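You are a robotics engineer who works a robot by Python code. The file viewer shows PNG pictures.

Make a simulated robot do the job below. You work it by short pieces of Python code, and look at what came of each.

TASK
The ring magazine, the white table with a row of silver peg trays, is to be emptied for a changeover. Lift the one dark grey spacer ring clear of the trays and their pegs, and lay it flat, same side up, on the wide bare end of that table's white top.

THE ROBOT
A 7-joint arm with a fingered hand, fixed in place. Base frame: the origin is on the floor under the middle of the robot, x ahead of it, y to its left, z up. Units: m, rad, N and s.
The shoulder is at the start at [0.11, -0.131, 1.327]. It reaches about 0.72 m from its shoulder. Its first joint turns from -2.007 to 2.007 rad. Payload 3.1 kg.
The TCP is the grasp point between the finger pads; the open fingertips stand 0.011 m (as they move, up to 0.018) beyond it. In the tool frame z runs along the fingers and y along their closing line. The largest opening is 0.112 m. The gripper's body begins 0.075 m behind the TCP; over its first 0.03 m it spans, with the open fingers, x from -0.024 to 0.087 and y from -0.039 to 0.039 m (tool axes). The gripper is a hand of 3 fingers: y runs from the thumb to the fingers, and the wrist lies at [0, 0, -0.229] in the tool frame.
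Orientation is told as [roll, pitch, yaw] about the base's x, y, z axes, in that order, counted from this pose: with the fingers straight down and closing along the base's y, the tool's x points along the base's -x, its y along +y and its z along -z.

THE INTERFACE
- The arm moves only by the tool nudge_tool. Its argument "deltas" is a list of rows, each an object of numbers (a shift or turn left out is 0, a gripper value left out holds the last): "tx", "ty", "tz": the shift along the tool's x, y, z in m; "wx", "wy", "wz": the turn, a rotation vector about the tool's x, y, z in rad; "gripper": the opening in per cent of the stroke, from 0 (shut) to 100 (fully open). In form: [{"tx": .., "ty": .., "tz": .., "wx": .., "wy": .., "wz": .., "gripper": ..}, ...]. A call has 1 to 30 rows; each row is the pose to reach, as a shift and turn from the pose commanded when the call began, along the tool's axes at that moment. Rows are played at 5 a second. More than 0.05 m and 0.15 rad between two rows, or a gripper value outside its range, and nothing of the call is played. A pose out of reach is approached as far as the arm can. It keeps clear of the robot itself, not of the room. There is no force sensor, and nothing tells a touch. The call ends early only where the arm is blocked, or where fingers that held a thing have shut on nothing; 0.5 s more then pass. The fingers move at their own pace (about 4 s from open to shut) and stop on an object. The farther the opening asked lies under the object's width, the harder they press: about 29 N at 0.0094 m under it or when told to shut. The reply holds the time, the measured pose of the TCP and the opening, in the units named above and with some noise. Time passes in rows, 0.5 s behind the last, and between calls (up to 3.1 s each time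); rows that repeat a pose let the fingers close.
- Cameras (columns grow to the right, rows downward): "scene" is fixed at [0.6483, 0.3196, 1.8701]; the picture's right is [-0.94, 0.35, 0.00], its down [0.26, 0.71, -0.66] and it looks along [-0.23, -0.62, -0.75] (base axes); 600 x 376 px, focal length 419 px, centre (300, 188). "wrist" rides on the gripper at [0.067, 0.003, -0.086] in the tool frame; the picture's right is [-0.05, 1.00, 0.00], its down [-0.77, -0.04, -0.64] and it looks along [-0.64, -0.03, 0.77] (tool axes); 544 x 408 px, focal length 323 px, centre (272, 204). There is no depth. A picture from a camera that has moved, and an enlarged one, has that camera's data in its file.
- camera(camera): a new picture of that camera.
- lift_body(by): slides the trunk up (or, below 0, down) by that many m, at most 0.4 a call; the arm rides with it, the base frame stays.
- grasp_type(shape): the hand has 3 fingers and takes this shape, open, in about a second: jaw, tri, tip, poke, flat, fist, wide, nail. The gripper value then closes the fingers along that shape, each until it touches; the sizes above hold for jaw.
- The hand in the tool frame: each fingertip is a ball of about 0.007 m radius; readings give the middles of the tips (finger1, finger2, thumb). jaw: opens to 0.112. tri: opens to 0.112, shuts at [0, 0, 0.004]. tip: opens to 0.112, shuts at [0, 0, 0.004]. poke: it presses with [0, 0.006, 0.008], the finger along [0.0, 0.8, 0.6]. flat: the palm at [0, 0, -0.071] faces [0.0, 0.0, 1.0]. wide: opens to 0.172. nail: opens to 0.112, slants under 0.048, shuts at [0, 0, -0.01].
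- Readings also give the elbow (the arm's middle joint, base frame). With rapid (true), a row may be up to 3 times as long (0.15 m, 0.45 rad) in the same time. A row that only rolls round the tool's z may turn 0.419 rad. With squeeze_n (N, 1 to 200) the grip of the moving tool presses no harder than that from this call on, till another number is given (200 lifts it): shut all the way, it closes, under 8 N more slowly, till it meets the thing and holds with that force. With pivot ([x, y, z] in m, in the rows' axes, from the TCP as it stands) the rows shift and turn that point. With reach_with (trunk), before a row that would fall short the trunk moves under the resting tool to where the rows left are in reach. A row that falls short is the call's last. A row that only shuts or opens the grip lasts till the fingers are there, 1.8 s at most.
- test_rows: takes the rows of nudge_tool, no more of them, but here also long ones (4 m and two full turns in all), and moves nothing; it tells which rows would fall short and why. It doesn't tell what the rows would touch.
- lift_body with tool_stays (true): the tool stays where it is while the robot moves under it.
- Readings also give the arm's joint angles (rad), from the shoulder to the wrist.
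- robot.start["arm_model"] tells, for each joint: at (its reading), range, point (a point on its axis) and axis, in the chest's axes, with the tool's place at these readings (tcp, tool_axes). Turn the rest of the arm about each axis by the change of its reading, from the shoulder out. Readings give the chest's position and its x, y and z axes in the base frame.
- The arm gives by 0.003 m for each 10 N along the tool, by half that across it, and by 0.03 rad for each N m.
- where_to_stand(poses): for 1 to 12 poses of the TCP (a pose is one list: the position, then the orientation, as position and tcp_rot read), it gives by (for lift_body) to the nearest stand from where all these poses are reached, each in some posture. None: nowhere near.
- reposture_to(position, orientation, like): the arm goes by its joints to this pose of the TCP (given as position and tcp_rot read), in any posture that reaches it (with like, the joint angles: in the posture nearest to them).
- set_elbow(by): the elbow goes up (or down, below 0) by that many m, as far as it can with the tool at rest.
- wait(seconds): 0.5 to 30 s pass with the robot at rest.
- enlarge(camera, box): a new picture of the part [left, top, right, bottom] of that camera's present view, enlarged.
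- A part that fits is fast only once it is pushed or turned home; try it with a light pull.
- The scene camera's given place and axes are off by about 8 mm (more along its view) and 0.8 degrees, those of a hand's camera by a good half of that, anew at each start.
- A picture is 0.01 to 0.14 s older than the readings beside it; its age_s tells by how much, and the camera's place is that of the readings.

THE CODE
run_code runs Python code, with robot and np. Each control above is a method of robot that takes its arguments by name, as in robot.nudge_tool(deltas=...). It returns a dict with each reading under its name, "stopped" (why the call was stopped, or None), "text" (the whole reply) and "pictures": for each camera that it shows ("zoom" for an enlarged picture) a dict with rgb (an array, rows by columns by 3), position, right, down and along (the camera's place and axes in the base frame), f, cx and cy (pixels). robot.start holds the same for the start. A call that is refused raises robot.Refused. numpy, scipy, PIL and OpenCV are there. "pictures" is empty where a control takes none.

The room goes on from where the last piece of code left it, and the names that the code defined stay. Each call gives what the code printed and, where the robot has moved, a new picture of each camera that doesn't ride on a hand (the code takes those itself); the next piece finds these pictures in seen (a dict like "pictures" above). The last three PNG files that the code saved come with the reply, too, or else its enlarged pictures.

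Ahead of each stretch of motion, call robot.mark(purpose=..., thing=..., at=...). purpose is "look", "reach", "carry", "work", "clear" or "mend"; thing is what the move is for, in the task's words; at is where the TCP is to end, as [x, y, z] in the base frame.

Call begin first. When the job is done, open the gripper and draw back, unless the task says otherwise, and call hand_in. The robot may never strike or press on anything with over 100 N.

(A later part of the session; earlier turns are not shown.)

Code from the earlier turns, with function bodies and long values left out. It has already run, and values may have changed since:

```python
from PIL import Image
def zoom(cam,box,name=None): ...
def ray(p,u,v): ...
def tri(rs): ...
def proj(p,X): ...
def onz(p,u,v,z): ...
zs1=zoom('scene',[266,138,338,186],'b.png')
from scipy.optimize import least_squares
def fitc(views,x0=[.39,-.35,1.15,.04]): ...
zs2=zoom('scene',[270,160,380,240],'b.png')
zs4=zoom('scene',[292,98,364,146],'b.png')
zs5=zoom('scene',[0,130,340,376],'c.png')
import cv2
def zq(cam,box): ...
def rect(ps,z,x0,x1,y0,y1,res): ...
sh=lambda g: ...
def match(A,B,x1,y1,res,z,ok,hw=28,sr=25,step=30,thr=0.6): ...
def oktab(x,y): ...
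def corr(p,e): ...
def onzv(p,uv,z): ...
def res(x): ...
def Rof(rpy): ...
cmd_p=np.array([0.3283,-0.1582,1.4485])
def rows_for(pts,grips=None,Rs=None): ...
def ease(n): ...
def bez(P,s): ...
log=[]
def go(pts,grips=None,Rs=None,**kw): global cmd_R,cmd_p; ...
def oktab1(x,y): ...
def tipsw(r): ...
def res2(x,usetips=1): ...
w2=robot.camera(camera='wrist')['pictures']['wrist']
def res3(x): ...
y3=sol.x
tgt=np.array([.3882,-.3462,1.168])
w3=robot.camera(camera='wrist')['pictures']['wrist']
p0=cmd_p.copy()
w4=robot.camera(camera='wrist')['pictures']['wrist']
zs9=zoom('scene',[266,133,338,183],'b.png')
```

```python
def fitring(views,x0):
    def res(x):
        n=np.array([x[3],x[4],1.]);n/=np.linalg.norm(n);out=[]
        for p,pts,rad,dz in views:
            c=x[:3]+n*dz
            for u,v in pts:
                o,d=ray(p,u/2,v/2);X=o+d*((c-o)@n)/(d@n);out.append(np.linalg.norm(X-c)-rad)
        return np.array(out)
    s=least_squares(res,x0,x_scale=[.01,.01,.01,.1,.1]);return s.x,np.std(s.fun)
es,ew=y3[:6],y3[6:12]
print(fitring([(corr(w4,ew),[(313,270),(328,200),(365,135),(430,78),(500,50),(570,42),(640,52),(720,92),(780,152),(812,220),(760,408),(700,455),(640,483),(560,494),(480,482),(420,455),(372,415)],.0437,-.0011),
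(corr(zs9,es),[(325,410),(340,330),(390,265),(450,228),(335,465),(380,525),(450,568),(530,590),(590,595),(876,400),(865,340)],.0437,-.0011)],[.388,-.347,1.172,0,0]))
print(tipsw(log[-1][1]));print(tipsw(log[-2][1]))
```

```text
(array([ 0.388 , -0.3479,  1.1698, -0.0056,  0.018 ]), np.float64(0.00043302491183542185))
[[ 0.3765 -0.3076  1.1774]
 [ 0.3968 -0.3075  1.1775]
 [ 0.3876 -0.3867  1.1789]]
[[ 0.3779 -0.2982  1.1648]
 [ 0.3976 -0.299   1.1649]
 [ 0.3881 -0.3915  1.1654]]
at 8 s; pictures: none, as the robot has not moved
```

```python
robot.mark(purpose='mend',thing='dark grey spacer ring',at=[.388,-.347,1.165])
xy=[.3882,-.3462]
r=go([xy+[1.180],xy+[1.177],xy+[1.177],xy+[1.177],xy+[1.172],xy+[1.168],xy+[1.165]],grips=[60,60,60,86,86,86,86])
w5=robot.camera(camera='wrist')['pictures']['wrist'];print(w5['position'])
Image.fromarray(w5['rgb']).resize((1088,816),Image.LANCZOS).save('a.png')
zs10=zoom('scene',[266,133,338,183],'b.png');zoom('scene',[296,168,326,188],'c.png');
```

```text
time: 8.9
position: [0.3889, -0.3469, 1.1808]
tcp_rot: [0.001, 0.003, 0.0]
grip_width: 0.0661
shape: jaw
fingertips: [[0.0094, 0.0401, 0.0036], [-0.0097, 0.0401, 0.0039], [-0.0004, -0.0406, 0.0026]]
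joint angles: [1.463, -0.881, 0.653, 1.531, 0.0, 0.96, -2.152]
elbow: [0.2166, -0.2336, 1.5125]
joints allow a turn about the tool's z of: [5.411, -0.873]
trunk travel left (down, up): [-0.924, 0.066]
chest position: [0.0009, -0.0016, 1.3478]
chest axes: [[1.0, 0.0, -0.0006], [0.0, 1.0, 0.0013], [0.0006, -0.0013, 1.0]]
stopped in row 1: the held thing left the tool; the commanded pose is now the measured one
stopped stopped in row 1: the held thing left the tool; the commanded pose is now the measured one cmd [ 0.3882 -0.3462  1.165 ]
[ 0.3208 -0.3431  1.2675]
{'position': array([0.6483, 0.3196, 1.8701]), 'right': array([-0.9371,  0.3489,  0.    ]), 'down': array([ 0.2628,  0.7059, -0.6577]), 'along': array([-0.2295, -0.6164, -0.7532]), 'f': 3152.4, 'cx': 285.0, 'cy': 413.6, 'age_s': 0.065} (376, 600, 3)
{'position': array([0.6483, 0.3196, 1.8701]), 'right': array([-0.9371,  0.3489,  0.    ]), 'down': array([ 0.2628,  0.7059, -0.6577]), 'along': array([-0.2295, -0.6164, -0.7532]), 'f': 6707.2, 'cx': 124.0, 'cy': 348.0, 'age_s': 0.065} (376, 600, 3)
at 9 s; pictures: scene, a.png, b.png, c.png
```

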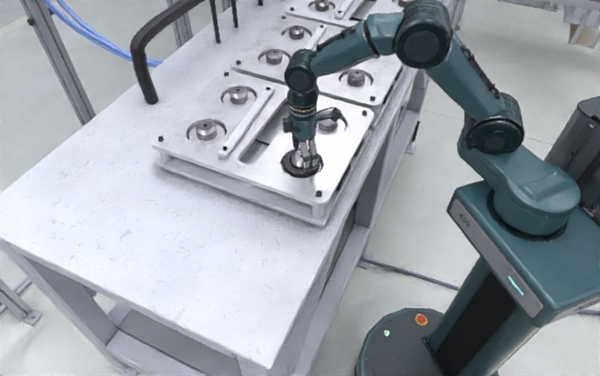

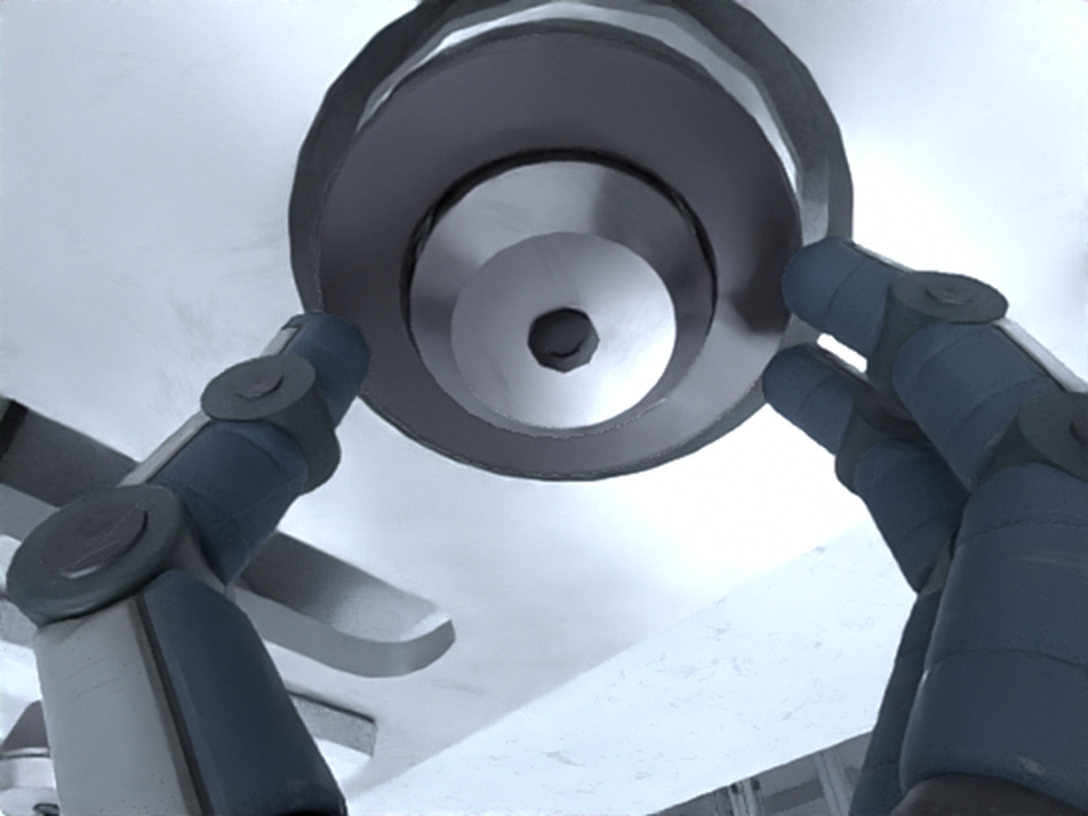

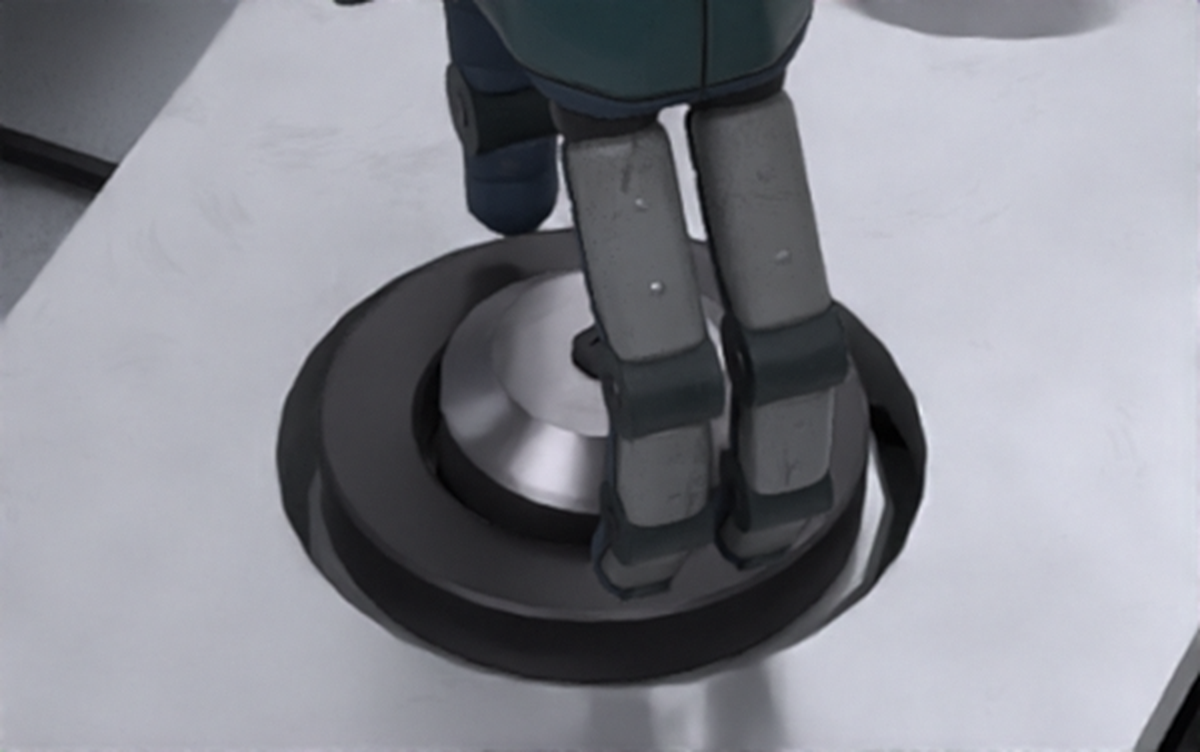

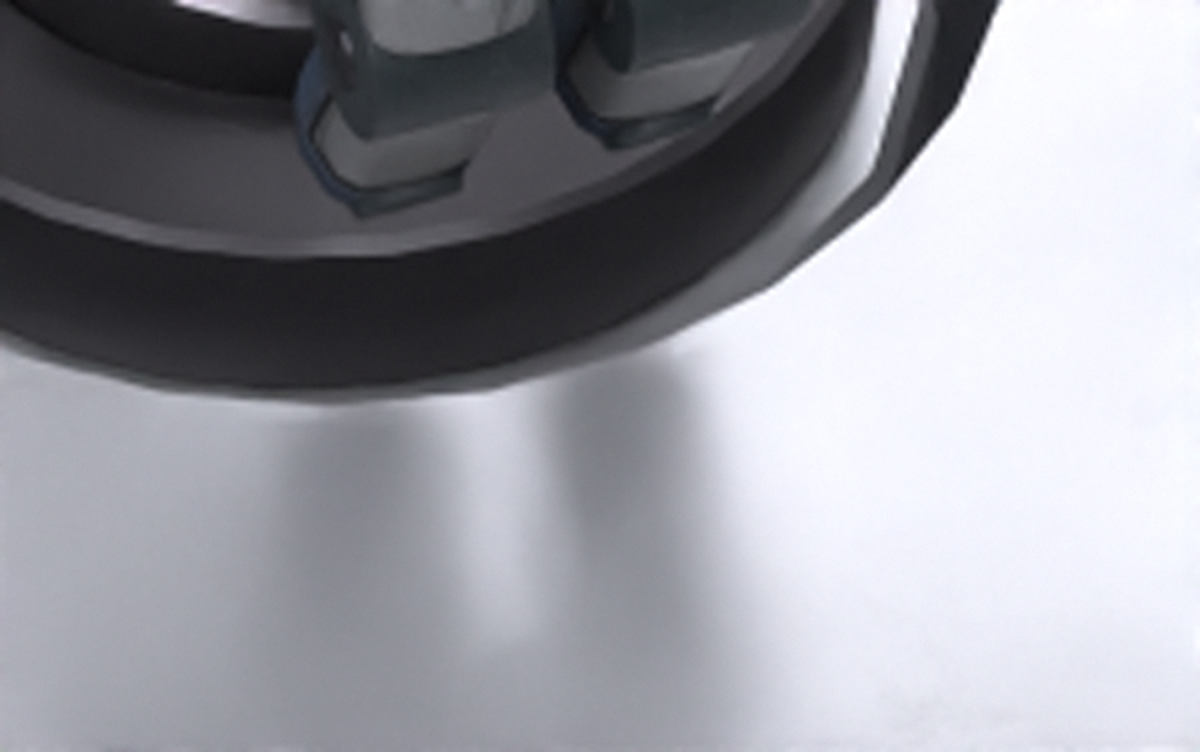

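```python
cmd_p=np.array([0.3884,-0.3467,1.1805]);cmd_R=Rof([0.001,0.002,0])
zs11=zoom('scene',[266,138,338,186])
a=np.vstack([zs1['rgb'],zs11['rgb']]);Image.fromarray(a).resize((1200,1504),Image.LANCZOS).save('a.png')
zw5=zoom('wrist',[120,0,453,250],'b.png')
print(fitring([(corr(w5,ew),[(317,260),(330,190),(370,122),(430,68),(490,41),(560,32),(630,43),(700,78),(760,135),(797,215),(785,335),(740,402),(680,446),(620,469),(550,476),(480,464),(420,437),(372,400)],.0437,-.0011),
(corr(zs10,es),[(321,430),(335,360),(385,295),(450,255),(335,495),(380,552),(450,595),(530,616),(590,620),(868,430),(855,365),(700,600),(780,565)],.0437,-.0011)],[.388,-.347,1.172,0,0]))
print('peg',onz(corr(w5,ew),564/2,339/2,1.178),onz(corr(w4,ew),575/2,335/2,1.178),onz(corr(w3,ew),576/2,382/2,1.178),onz(corr(w2,ew),570/2,366/2,1.178))
```

```text
{'position': array([0.6483, 0.3196, 1.8701]), 'right': array([-0.9371,  0.3489,  0.    ]), 'down': array([ 0.2628,  0.7059, -0.6577]), 'along': array([-0.2295, -0.6164, -0.7532]), 'f': 3283.7, 'cx': 284.3, 'cy': 391.7, 'age_s': 0.065} (376, 600, 3)
{'position': array([ 0.3208, -0.3431,  1.2675]), 'right': array([0.0468, 0.9989, 0.0039]), 'down': array([ 0.7728, -0.0387,  0.6335]), 'along': array([ 0.6329, -0.0267, -0.7737]), 'f': 527.8, 'cx': 248.3, 'cy': 332.9, 'age_s': 0.084} (408, 544, 3)
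(array([ 0.3885, -0.3491,  1.1631,  0.0232, -0.009 ]), np.float64(0.0005720954367142815))
peg [ 0.3846 -0.3478  1.178 ] [ 0.3848 -0.3465  1.178 ] [ 0.3853 -0.3461  1.178 ] [ 0.3853 -0.3458  1.178 ]
at 9 s; pictures: a.png, b.png
```

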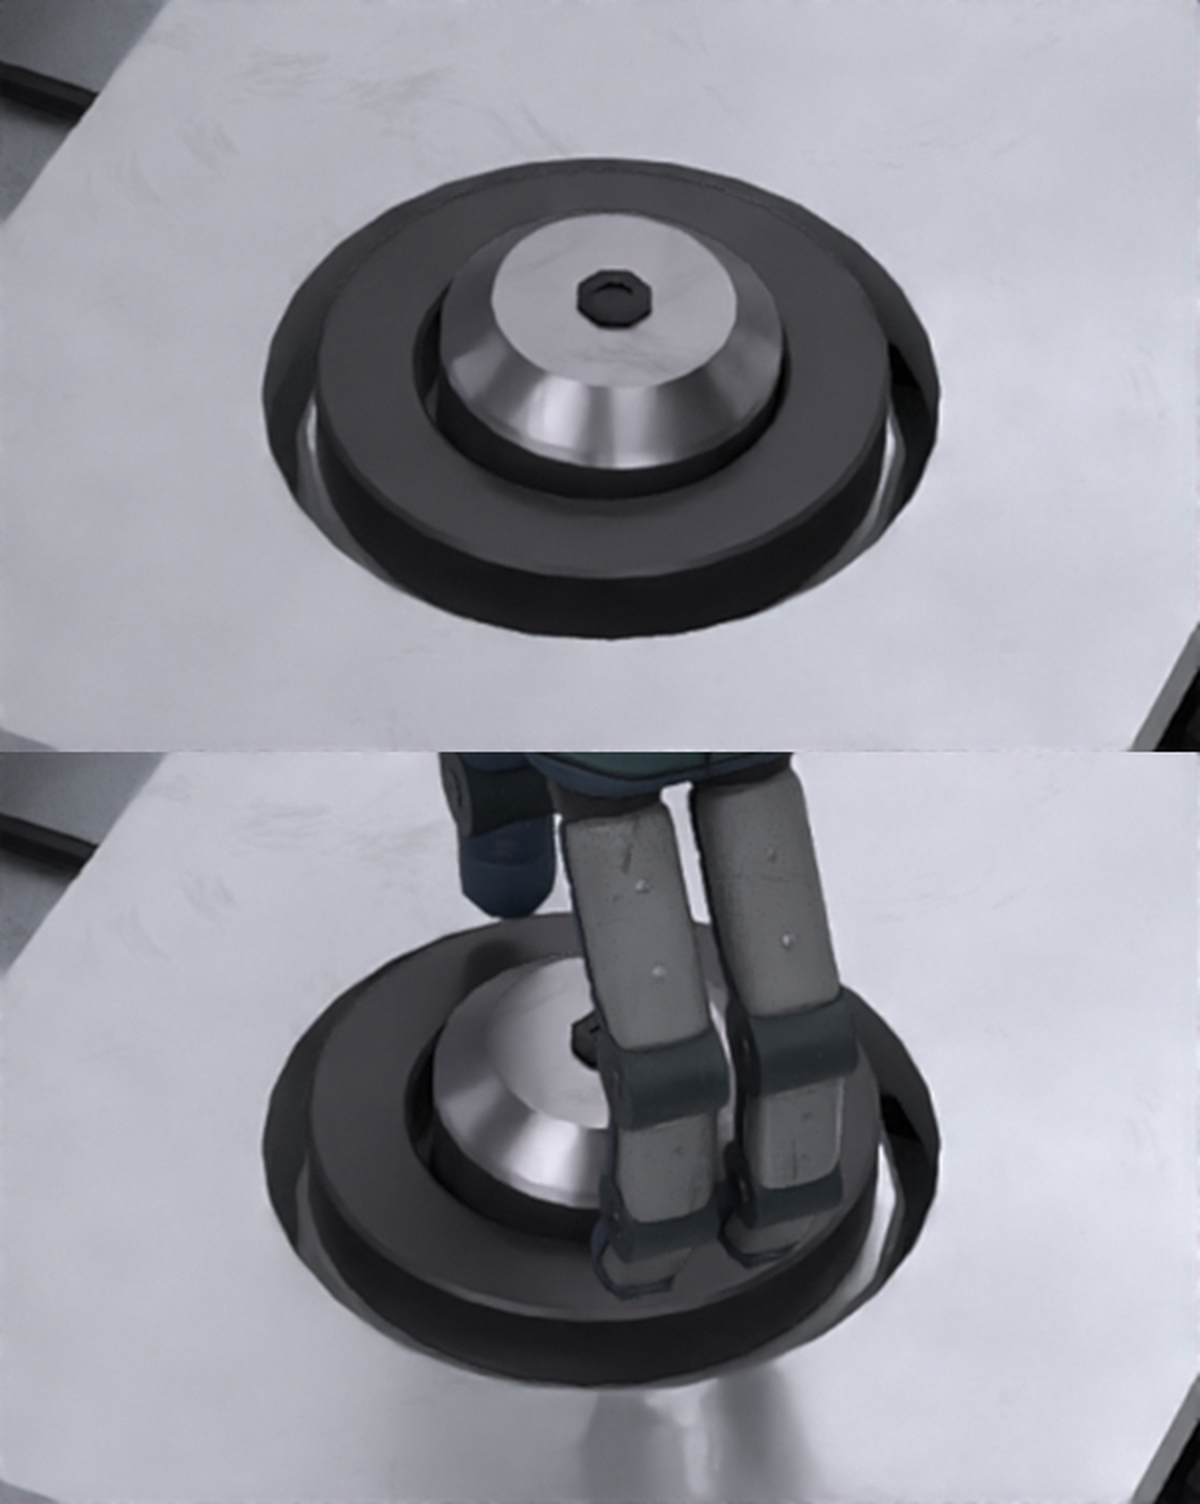

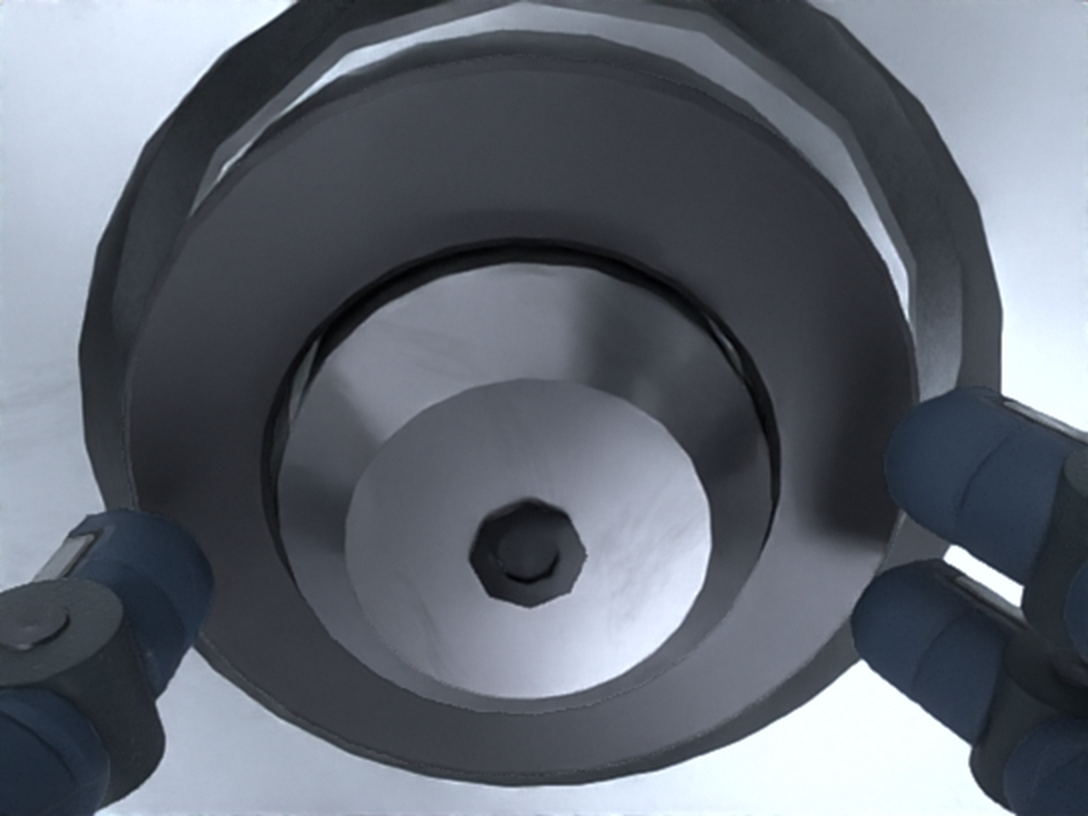

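```python
robot.mark(purpose='mend',thing='dark grey spacer ring',at=[.3884,-.3485,1.165])
xy=[.3884,-.3482];Rn=Rof([0,0,0])
r=go([cmd_p,xy+[1.174],xy+[1.169],xy+[1.166],xy+[1.164]],grips=[87]*5,Rs=[cmd_R]+[Rn]*4)
w6=robot.camera(camera='wrist')['pictures']['wrist'];print(w6['position'])
Image.fromarray(w6['rgb']).resize((1088,816),Image.LANCZOS).save('a.png')
zs12=zoom('scene',[266,133,338,183],'b.png');zoom('scene',[296,168,326,188],'c.png');
```

```text
time: 11.1
position: [0.3891, -0.3481, 1.1682]
tcp_rot: [0.004, -0.002, 0.001]
grip_width: 0.0972
shape: jaw
fingertips: [[0.0101, 0.057, 0.004], [-0.0108, 0.056, 0.0039], [-0.0001, -0.0565, 0.0026]]
joint angles: [1.464, -0.878, 0.686, 1.536, 0.005, 0.92, -2.159]
elbow: [0.2198, -0.2356, 1.5057]
joints allow a turn about the tool's z of: [5.411, -0.873]
trunk travel left (down, up): [-0.924, 0.066]
chest position: [-0.0013, -0.0018, 1.3476]
chest axes: [[1.0, 0.0, 0.0001], [0.0, 1.0, 0.0008], [-0.0001, -0.0008, 1.0]]
stopped None cmd [ 0.3884 -0.3482  1.164 ]
[ 0.3188 -0.3441  1.2544]
{'position': array([0.6483, 0.3196, 1.8701]), 'right': array([-0.9371,  0.3489,  0.    ]), 'down': array([ 0.2628,  0.7059, -0.6577]), 'along': array([-0.2295, -0.6164, -0.7532]), 'f': 3152.4, 'cx': 285.0, 'cy': 413.6, 'age_s': 0.072} (376, 600, 3)
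{'position': array([0.6483, 0.3196, 1.8701]), 'right': array([-0.9371,  0.3489,  0.    ]), 'down': array([ 0.2628,  0.7059, -0.6577]), 'along': array([-0.2295, -0.6164, -0.7532]), 'f': 6707.2, 'cx': 124.0, 'cy': 348.0, 'age_s': 0.072} (376, 600, 3)
at 11 s; pictures: scene, a.png, b.png, c.png
```

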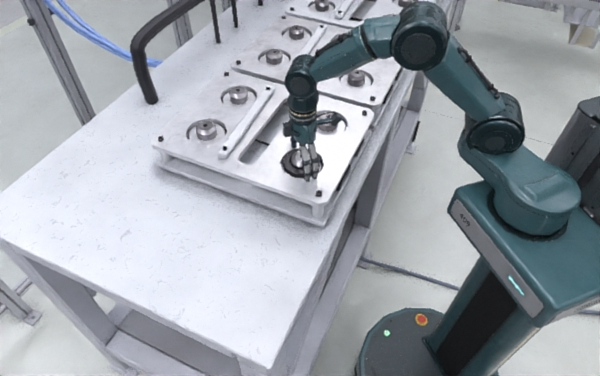

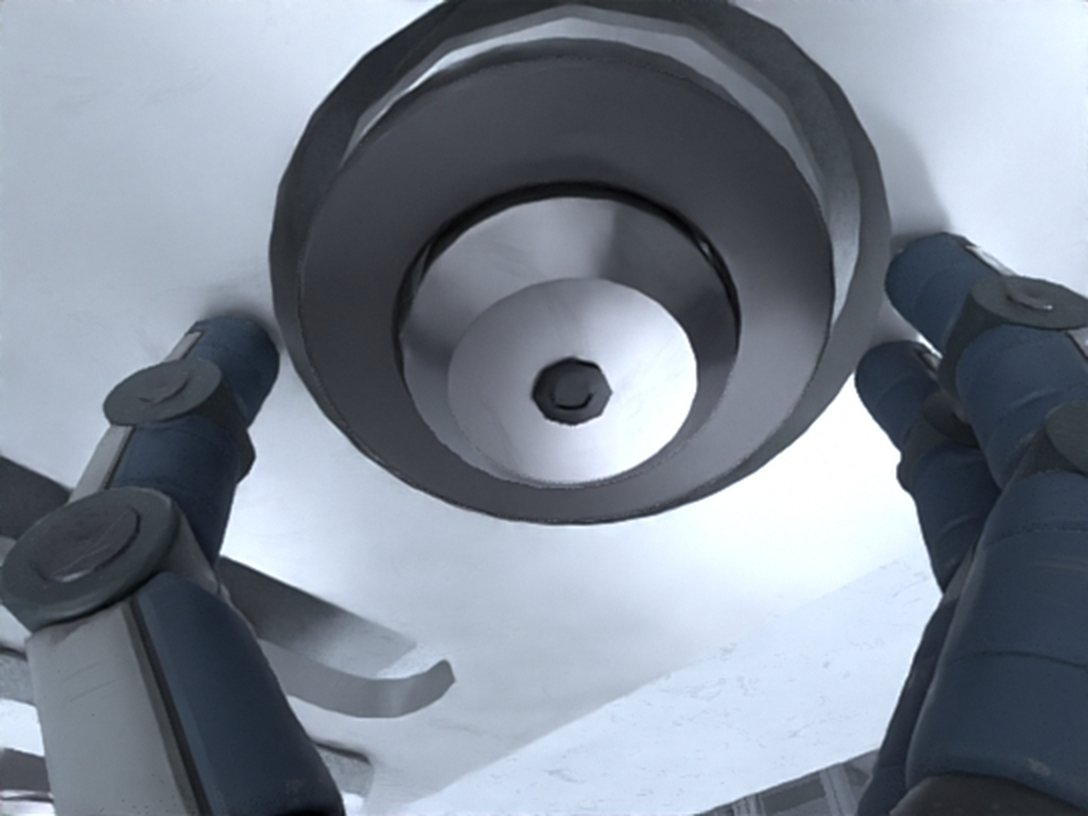

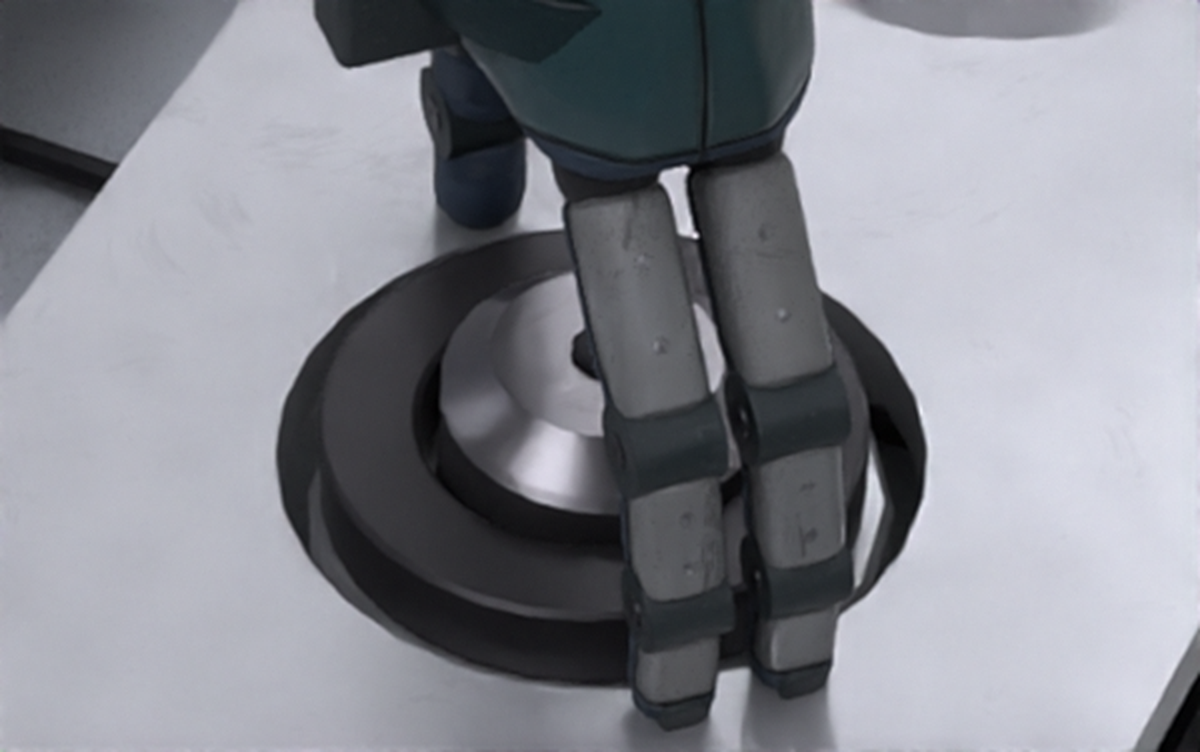

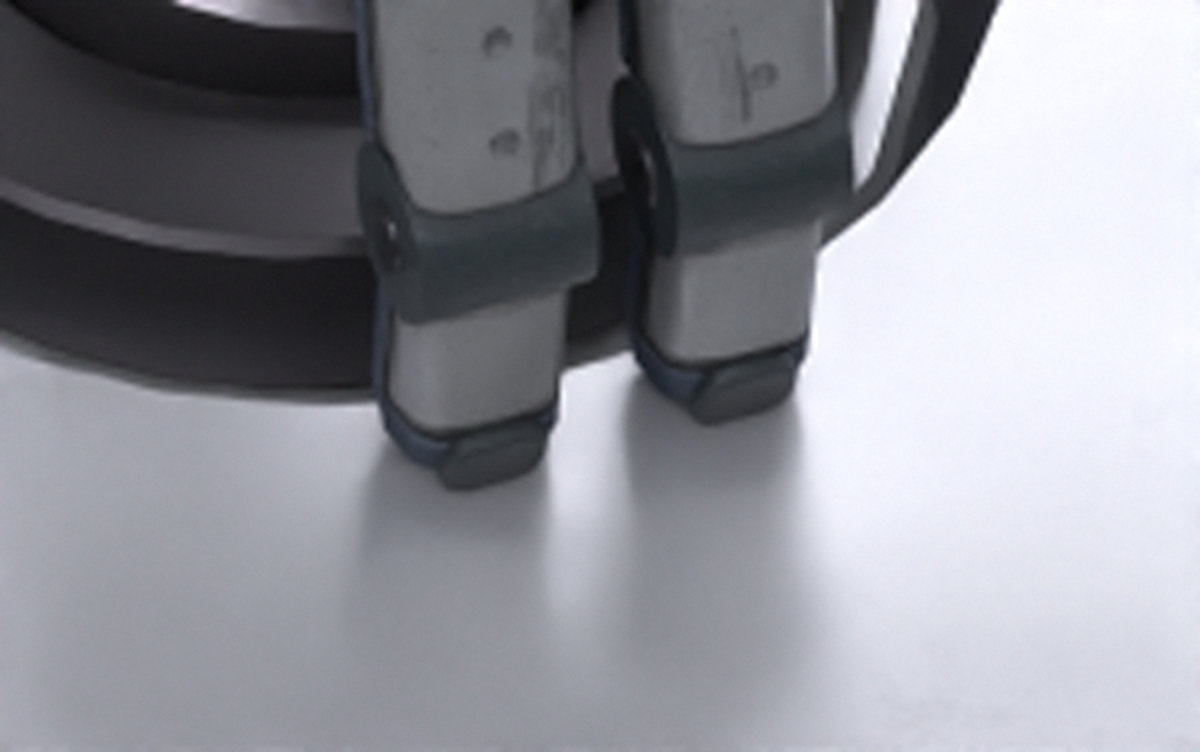

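```python
robot.mark(purpose='mend',thing='dark grey spacer ring',at=[.3884,-.3485,1.168])
xy=[.3884,-.3485]
r=go([xy+[1.1675],xy+[1.1675]],grips=[87,0],squeeze_n=6)
w7=robot.camera(camera='wrist')['pictures']['wrist'];print(w7['position'])
Image.fromarray(w7['rgb']).resize((1088,816),Image.LANCZOS).save('a.png')
zs13=zoom('scene',[266,133,338,183],'b.png');zoom('scene',[296,168,326,188],'c.png');
```

```text
time: 12.7
position: [0.3878, -0.346, 1.1686]
tcp_rot: [0.006, 0.0, 0.001]
grip_width: 0.08
shape: jaw
fingertips: [[0.0106, 0.046, 0.0045], [-0.0099, 0.0458, 0.0038], [0.0001, -0.0499, 0.0042]]
joint angles: [1.464, -0.876, 0.681, 1.538, 0.003, 0.925, -2.161]
elbow: [0.2178, -0.2363, 1.5084]
joints allow a turn about the tool's z of: [5.411, -0.873]
trunk travel left (down, up): [-0.924, 0.066]
chest position: [-0.0009, -0.0014, 1.3475]
chest axes: [[1.0, 0.0, -0.0002], [0.0, 1.0, 0.0006], [0.0002, -0.0006, 1.0]]
stopped None cmd [ 0.3884 -0.3485  1.1675]
[ 0.3196 -0.3446  1.2565]
{'position': array([0.6483, 0.3196, 1.8701]), 'right': array([-0.9371,  0.3489,  0.    ]), 'down': array([ 0.2628,  0.7059, -0.6577]), 'along': array([-0.2295, -0.6164, -0.7532]), 'f': 3152.4, 'cx': 285.0, 'cy': 413.6, 'age_s': 0.07} (376, 600, 3)
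{'position': array([0.6483, 0.3196, 1.8701]), 'right': array([-0.9371,  0.3489,  0.    ]), 'down': array([ 0.2628,  0.7059, -0.6577]), 'along': array([-0.2295, -0.6164, -0.7532]), 'f': 6707.2, 'cx': 124.0, 'cy': 348.0, 'age_s': 0.07} (376, 600, 3)
at 13 s; pictures: scene, a.png, b.png, c.png
```

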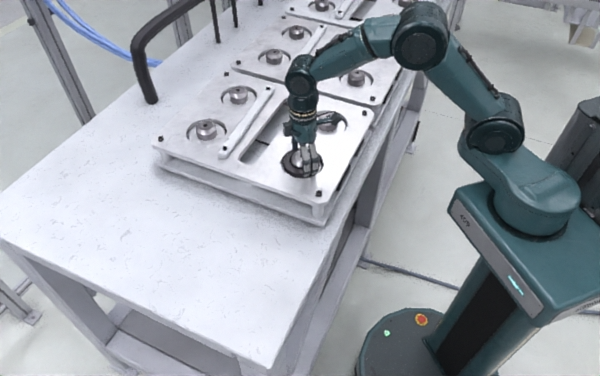

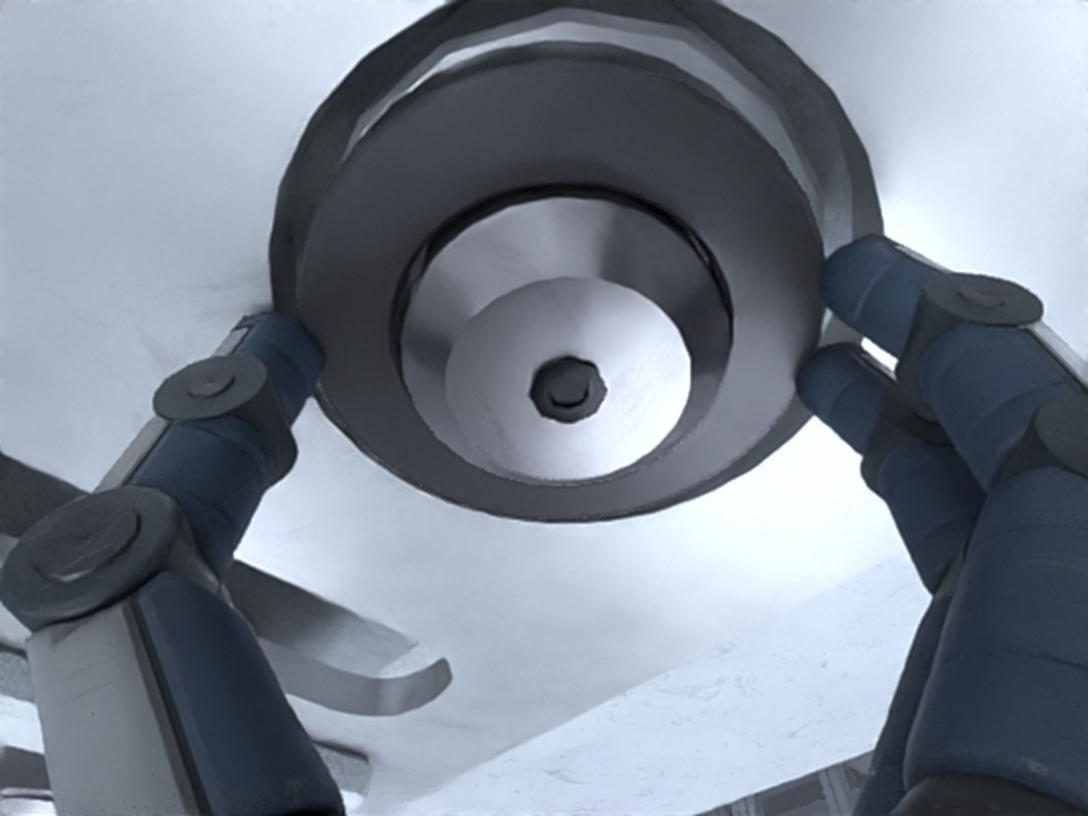

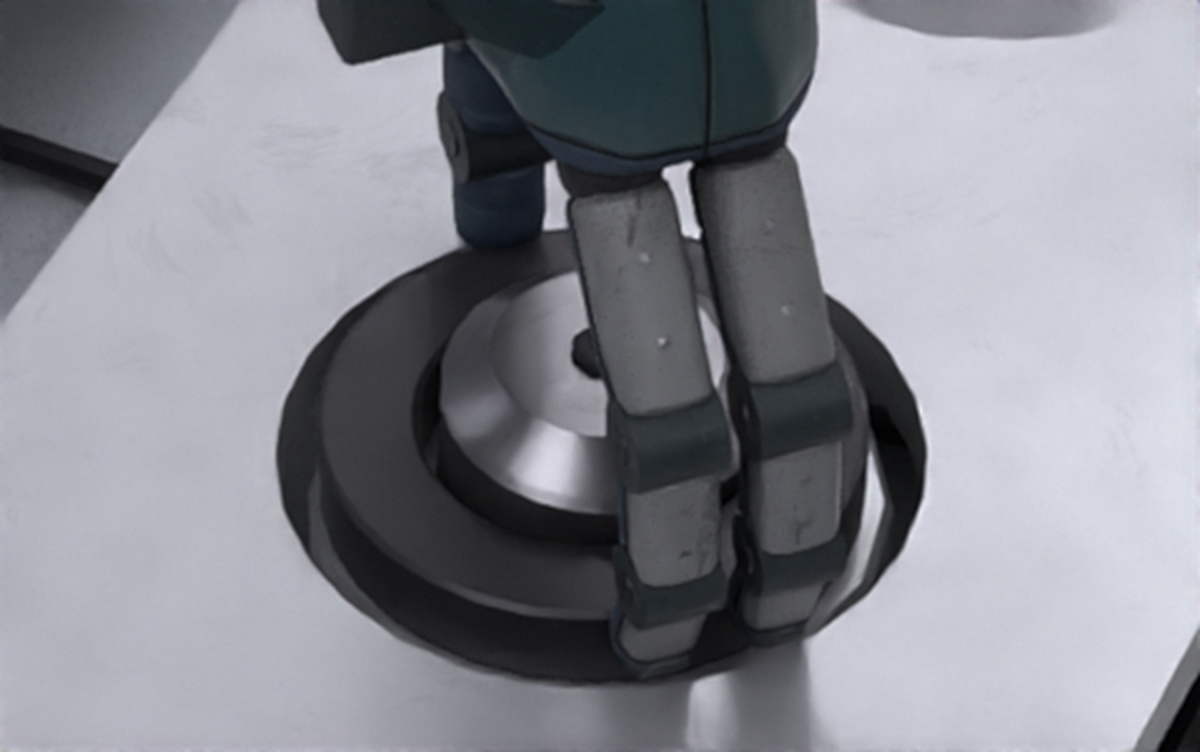

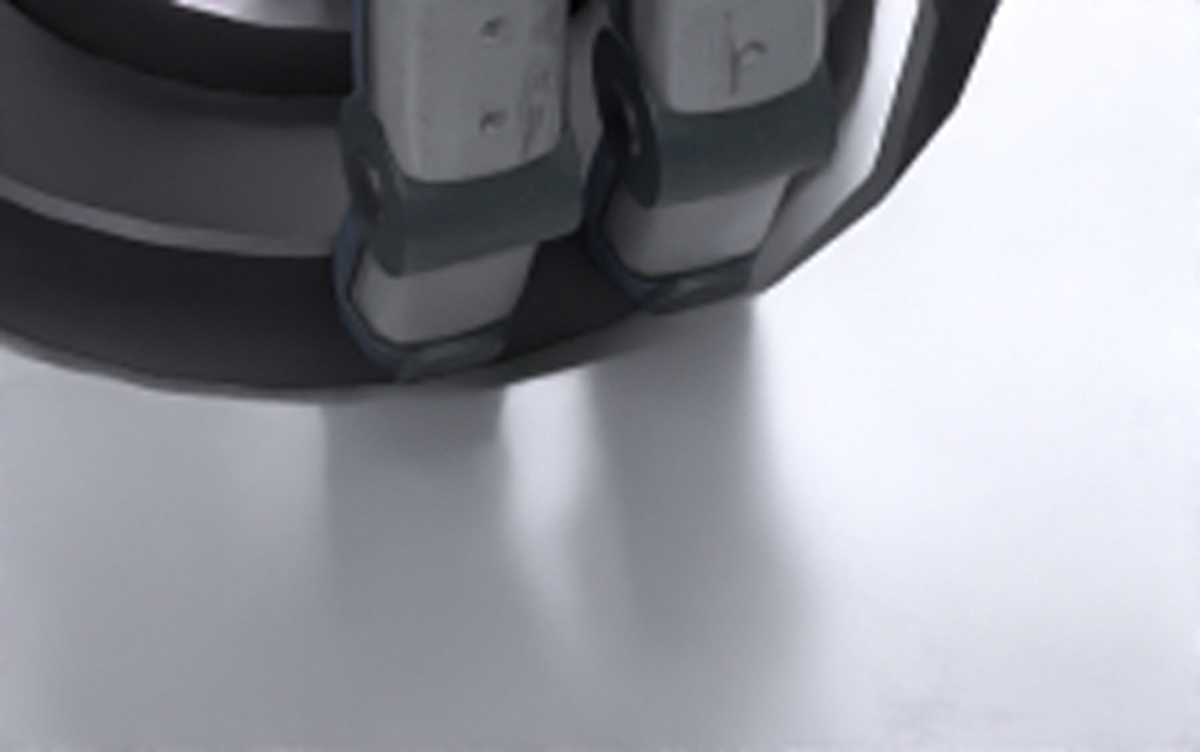

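```python
zoom('scene',[280,140,310,160],'a.png');zoom('wrist',[380,100,500,210],'b.png');zoom('wrist',[95,130,205,215],'c.png');
```

```text
{'position': array([0.6483, 0.3196, 1.8701]), 'right': array([-0.9371,  0.3489,  0.    ]), 'down': array([ 0.2628,  0.7059, -0.6577]), 'along': array([-0.2295, -0.6164, -0.7532]), 'f': 6707.2, 'cx': 380.0, 'cy': 796.0, 'age_s': 0.07} (376, 600, 3)
{'position': array([ 0.3196, -0.3446,  1.2565]), 'right': array([0.0472, 0.9989, 0.0037]), 'down': array([ 0.7715, -0.0388,  0.635 ]), 'along': array([ 0.6345, -0.027 , -0.7725]), 'f': 1199.6, 'cx': -351.1, 'cy': 385.7, 'age_s': 0.088} (408, 544, 3)
{'position': array([ 0.3196, -0.3446,  1.2565]), 'right': array([0.0472, 0.9989, 0.0037]), 'down': array([ 0.7715, -0.0388,  0.635 ]), 'along': array([ 0.6345, -0.027 , -0.7725]), 'f': 1552.5, 'cx': 857.6, 'cy': 355.2, 'age_s': 0.088} (408, 544, 3)
at 13 s; pictures: a.png, b.png, c.png
```

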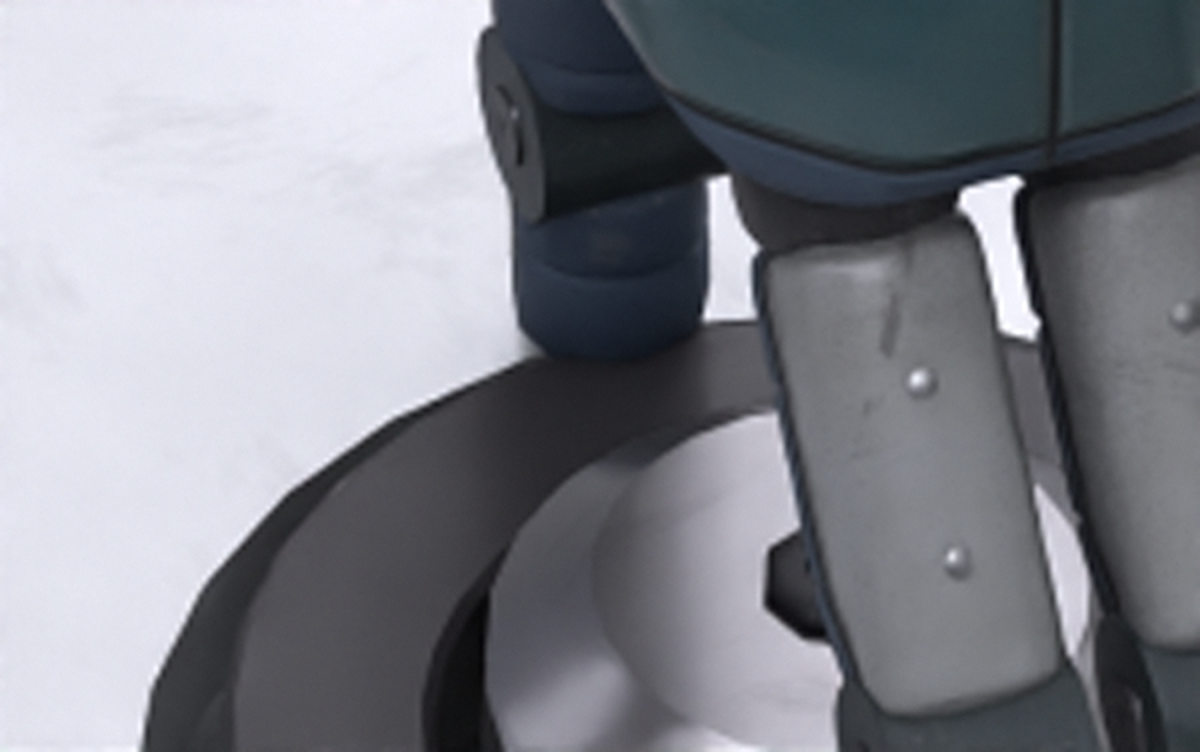

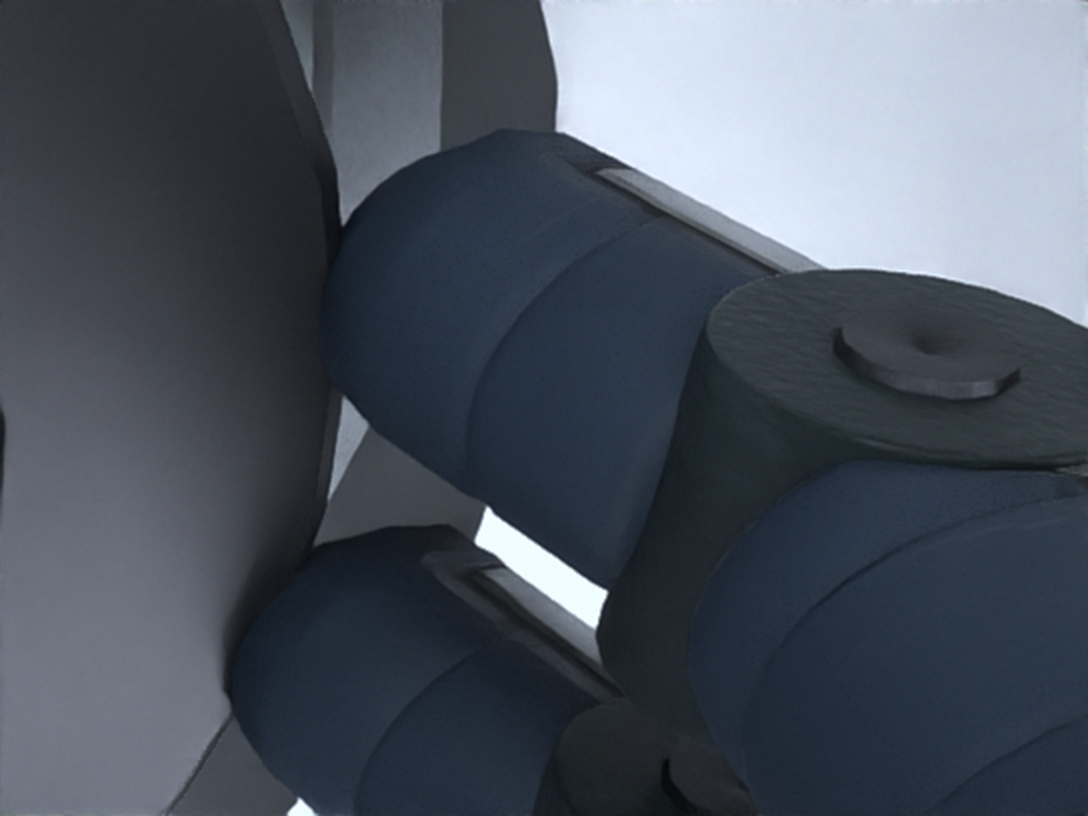

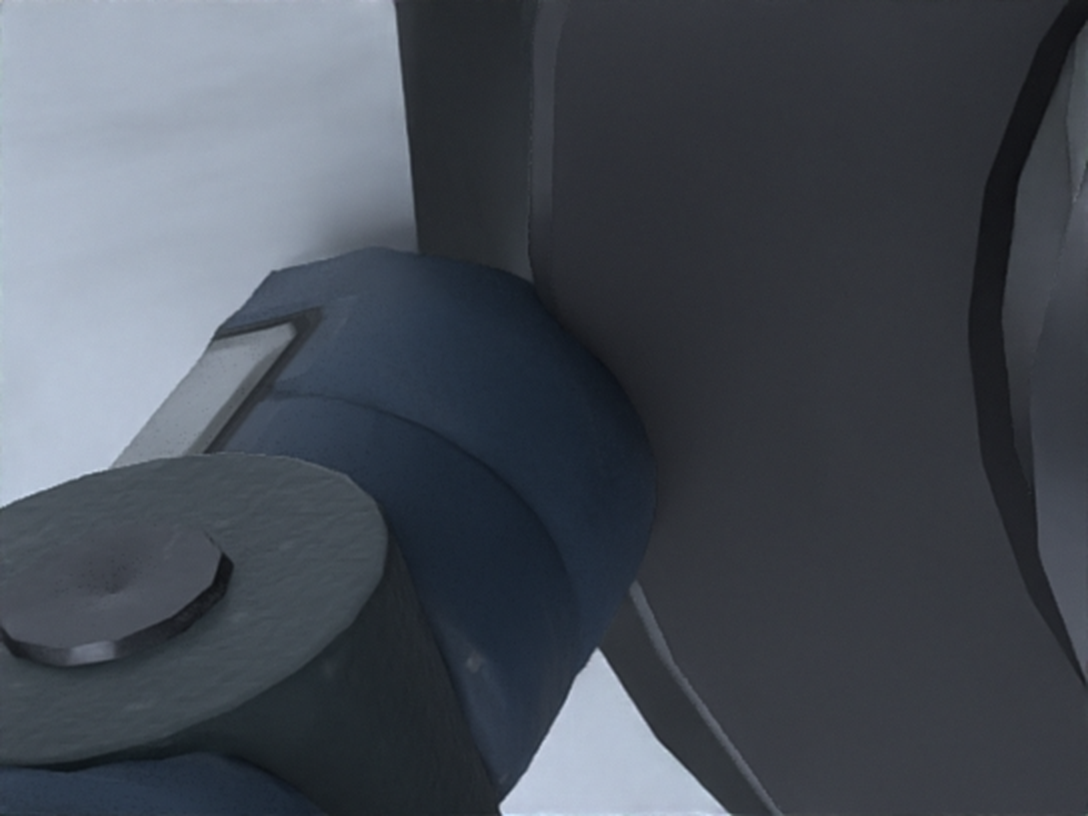

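```python
robot.mark(purpose='carry',thing='dark grey spacer ring',at=[.3884,-.3475,1.21])
r=go([[.3884,-.348,1.170],[.3885,-.3475,1.174],[.3886,-.3475,1.179],[.3886,-.3475,1.184]])
w8=robot.camera(camera='wrist')['pictures']['wrist'];print(w8['position'])
Image.fromarray(w8['rgb']).resize((1088,816),Image.LANCZOS).save('a.png')
zs14=zoom('scene',[266,133,338,183],'b.png')
```

```text
time: 13.9
position: [0.3886, -0.3474, 1.1849]
tcp_rot: [0.001, -0.001, -0.001]
grip_width: 0.0621
shape: jaw
fingertips: [[0.0098, 0.035, 0.0057], [-0.0105, 0.0356, 0.0048], [0.0005, -0.0395, 0.0044]]
joint angles: [1.457, -0.871, 0.642, 1.532, 0.0, 0.967, -2.157]
elbow: [0.2158, -0.2327, 1.5191]
joints allow a turn about the tool's z of: [5.411, -0.873]
trunk travel left (down, up): [-0.924, 0.066]
chest position: [0.0013, -0.0009, 1.3461]
chest axes: [[1.0, 0.0, -0.0004], [0.0, 1.0, 0.0011], [0.0004, -0.0011, 1.0]]
stopped in row 4: the held thing left the tool; the commanded pose is now the measured one
stopped stopped in row 4: the held thing left the tool; the commanded pose is now the measured one cmd [ 0.3886 -0.3475  1.184 ]
[ 0.3198 -0.3432  1.2713]
{'position': array([0.6483, 0.3196, 1.8701]), 'right': array([-0.9371,  0.3489,  0.    ]), 'down': array([ 0.2628,  0.7059, -0.6577]), 'along': array([-0.2295, -0.6164, -0.7532]), 'f': 3152.4, 'cx': 285.0, 'cy': 413.6, 'age_s': 0.091} (376, 600, 3)
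at 14 s; pictures: scene, a.png, b.png
```

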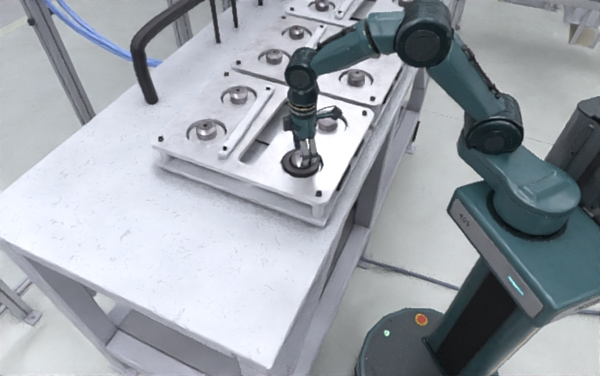

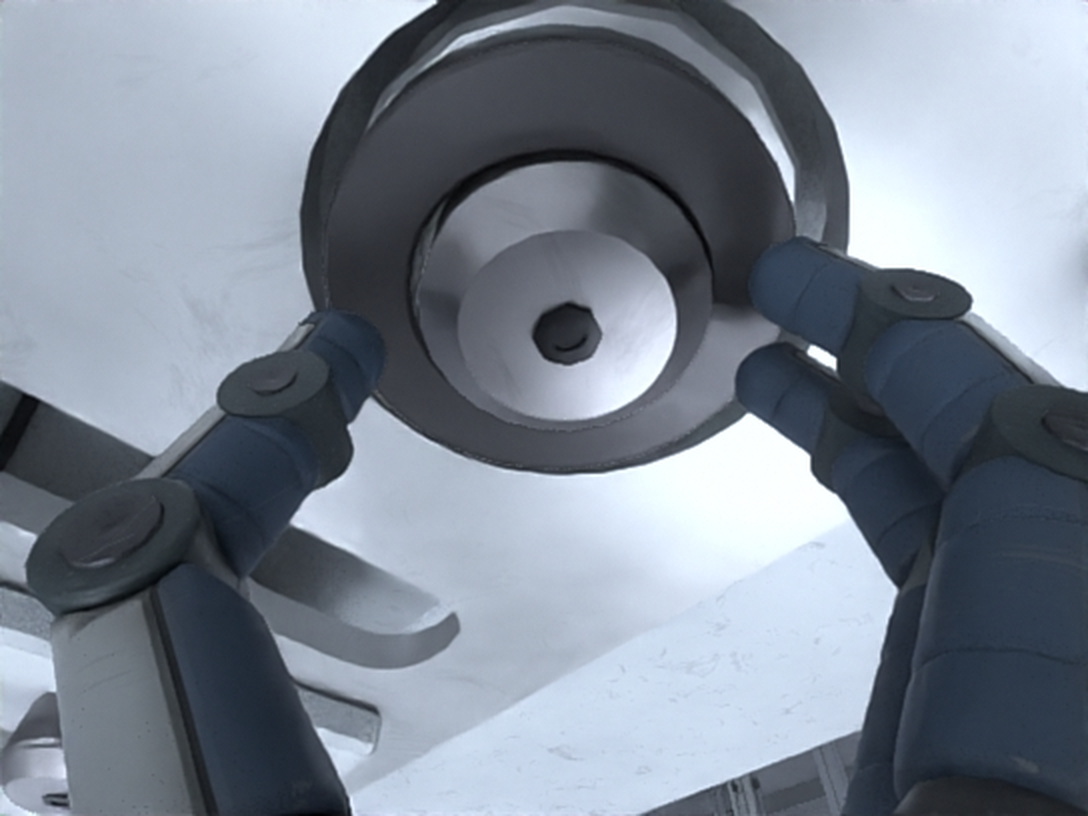

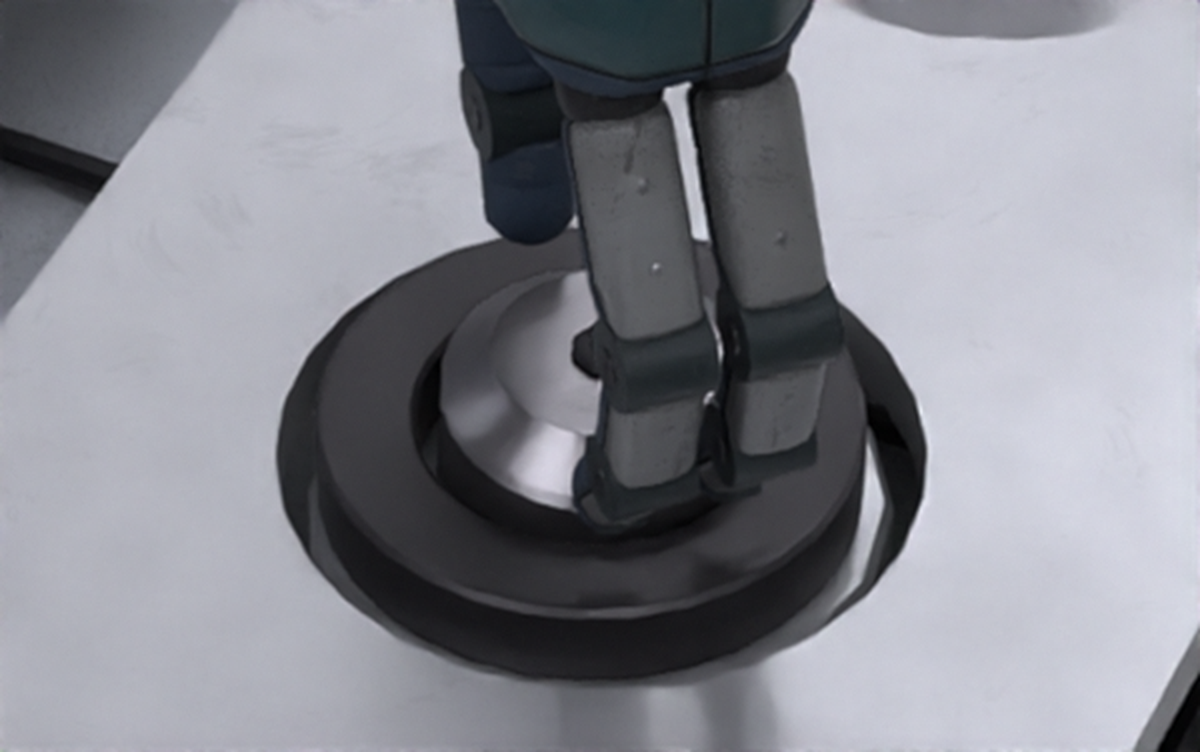

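```python
cmd_p=np.array([0.3884,-0.3473,1.1842]);cmd_R=Rof([0.001,0.0,0])
a=zq('scene',[292,98,364,146]);b=zq('scene',[270,160,380,240]);c=zq('scene',[0,130,340,376])
def cmp(p,q):
    f=lambda p:(lambda g:g/(cv2.GaussianBlur(g,(0,0),25)+1))(cv2.cvtColor(p['rgb'],cv2.COLOR_RGB2GRAY).astype(np.float32))
    A_,B_=f(p),f(q)
    return Image.fromarray(np.clip(np.stack([A_,B_,B_],-1)*170,0,255).astype(np.uint8)).resize((1200,752),Image.LANCZOS)
cmp(zs4,a).save('a.png');cmp(zs2,b).save('b.png');cmp(zs5,c).save('c.png')
```

```text
at 15 s; pictures: a.png, b.png, c.png
```

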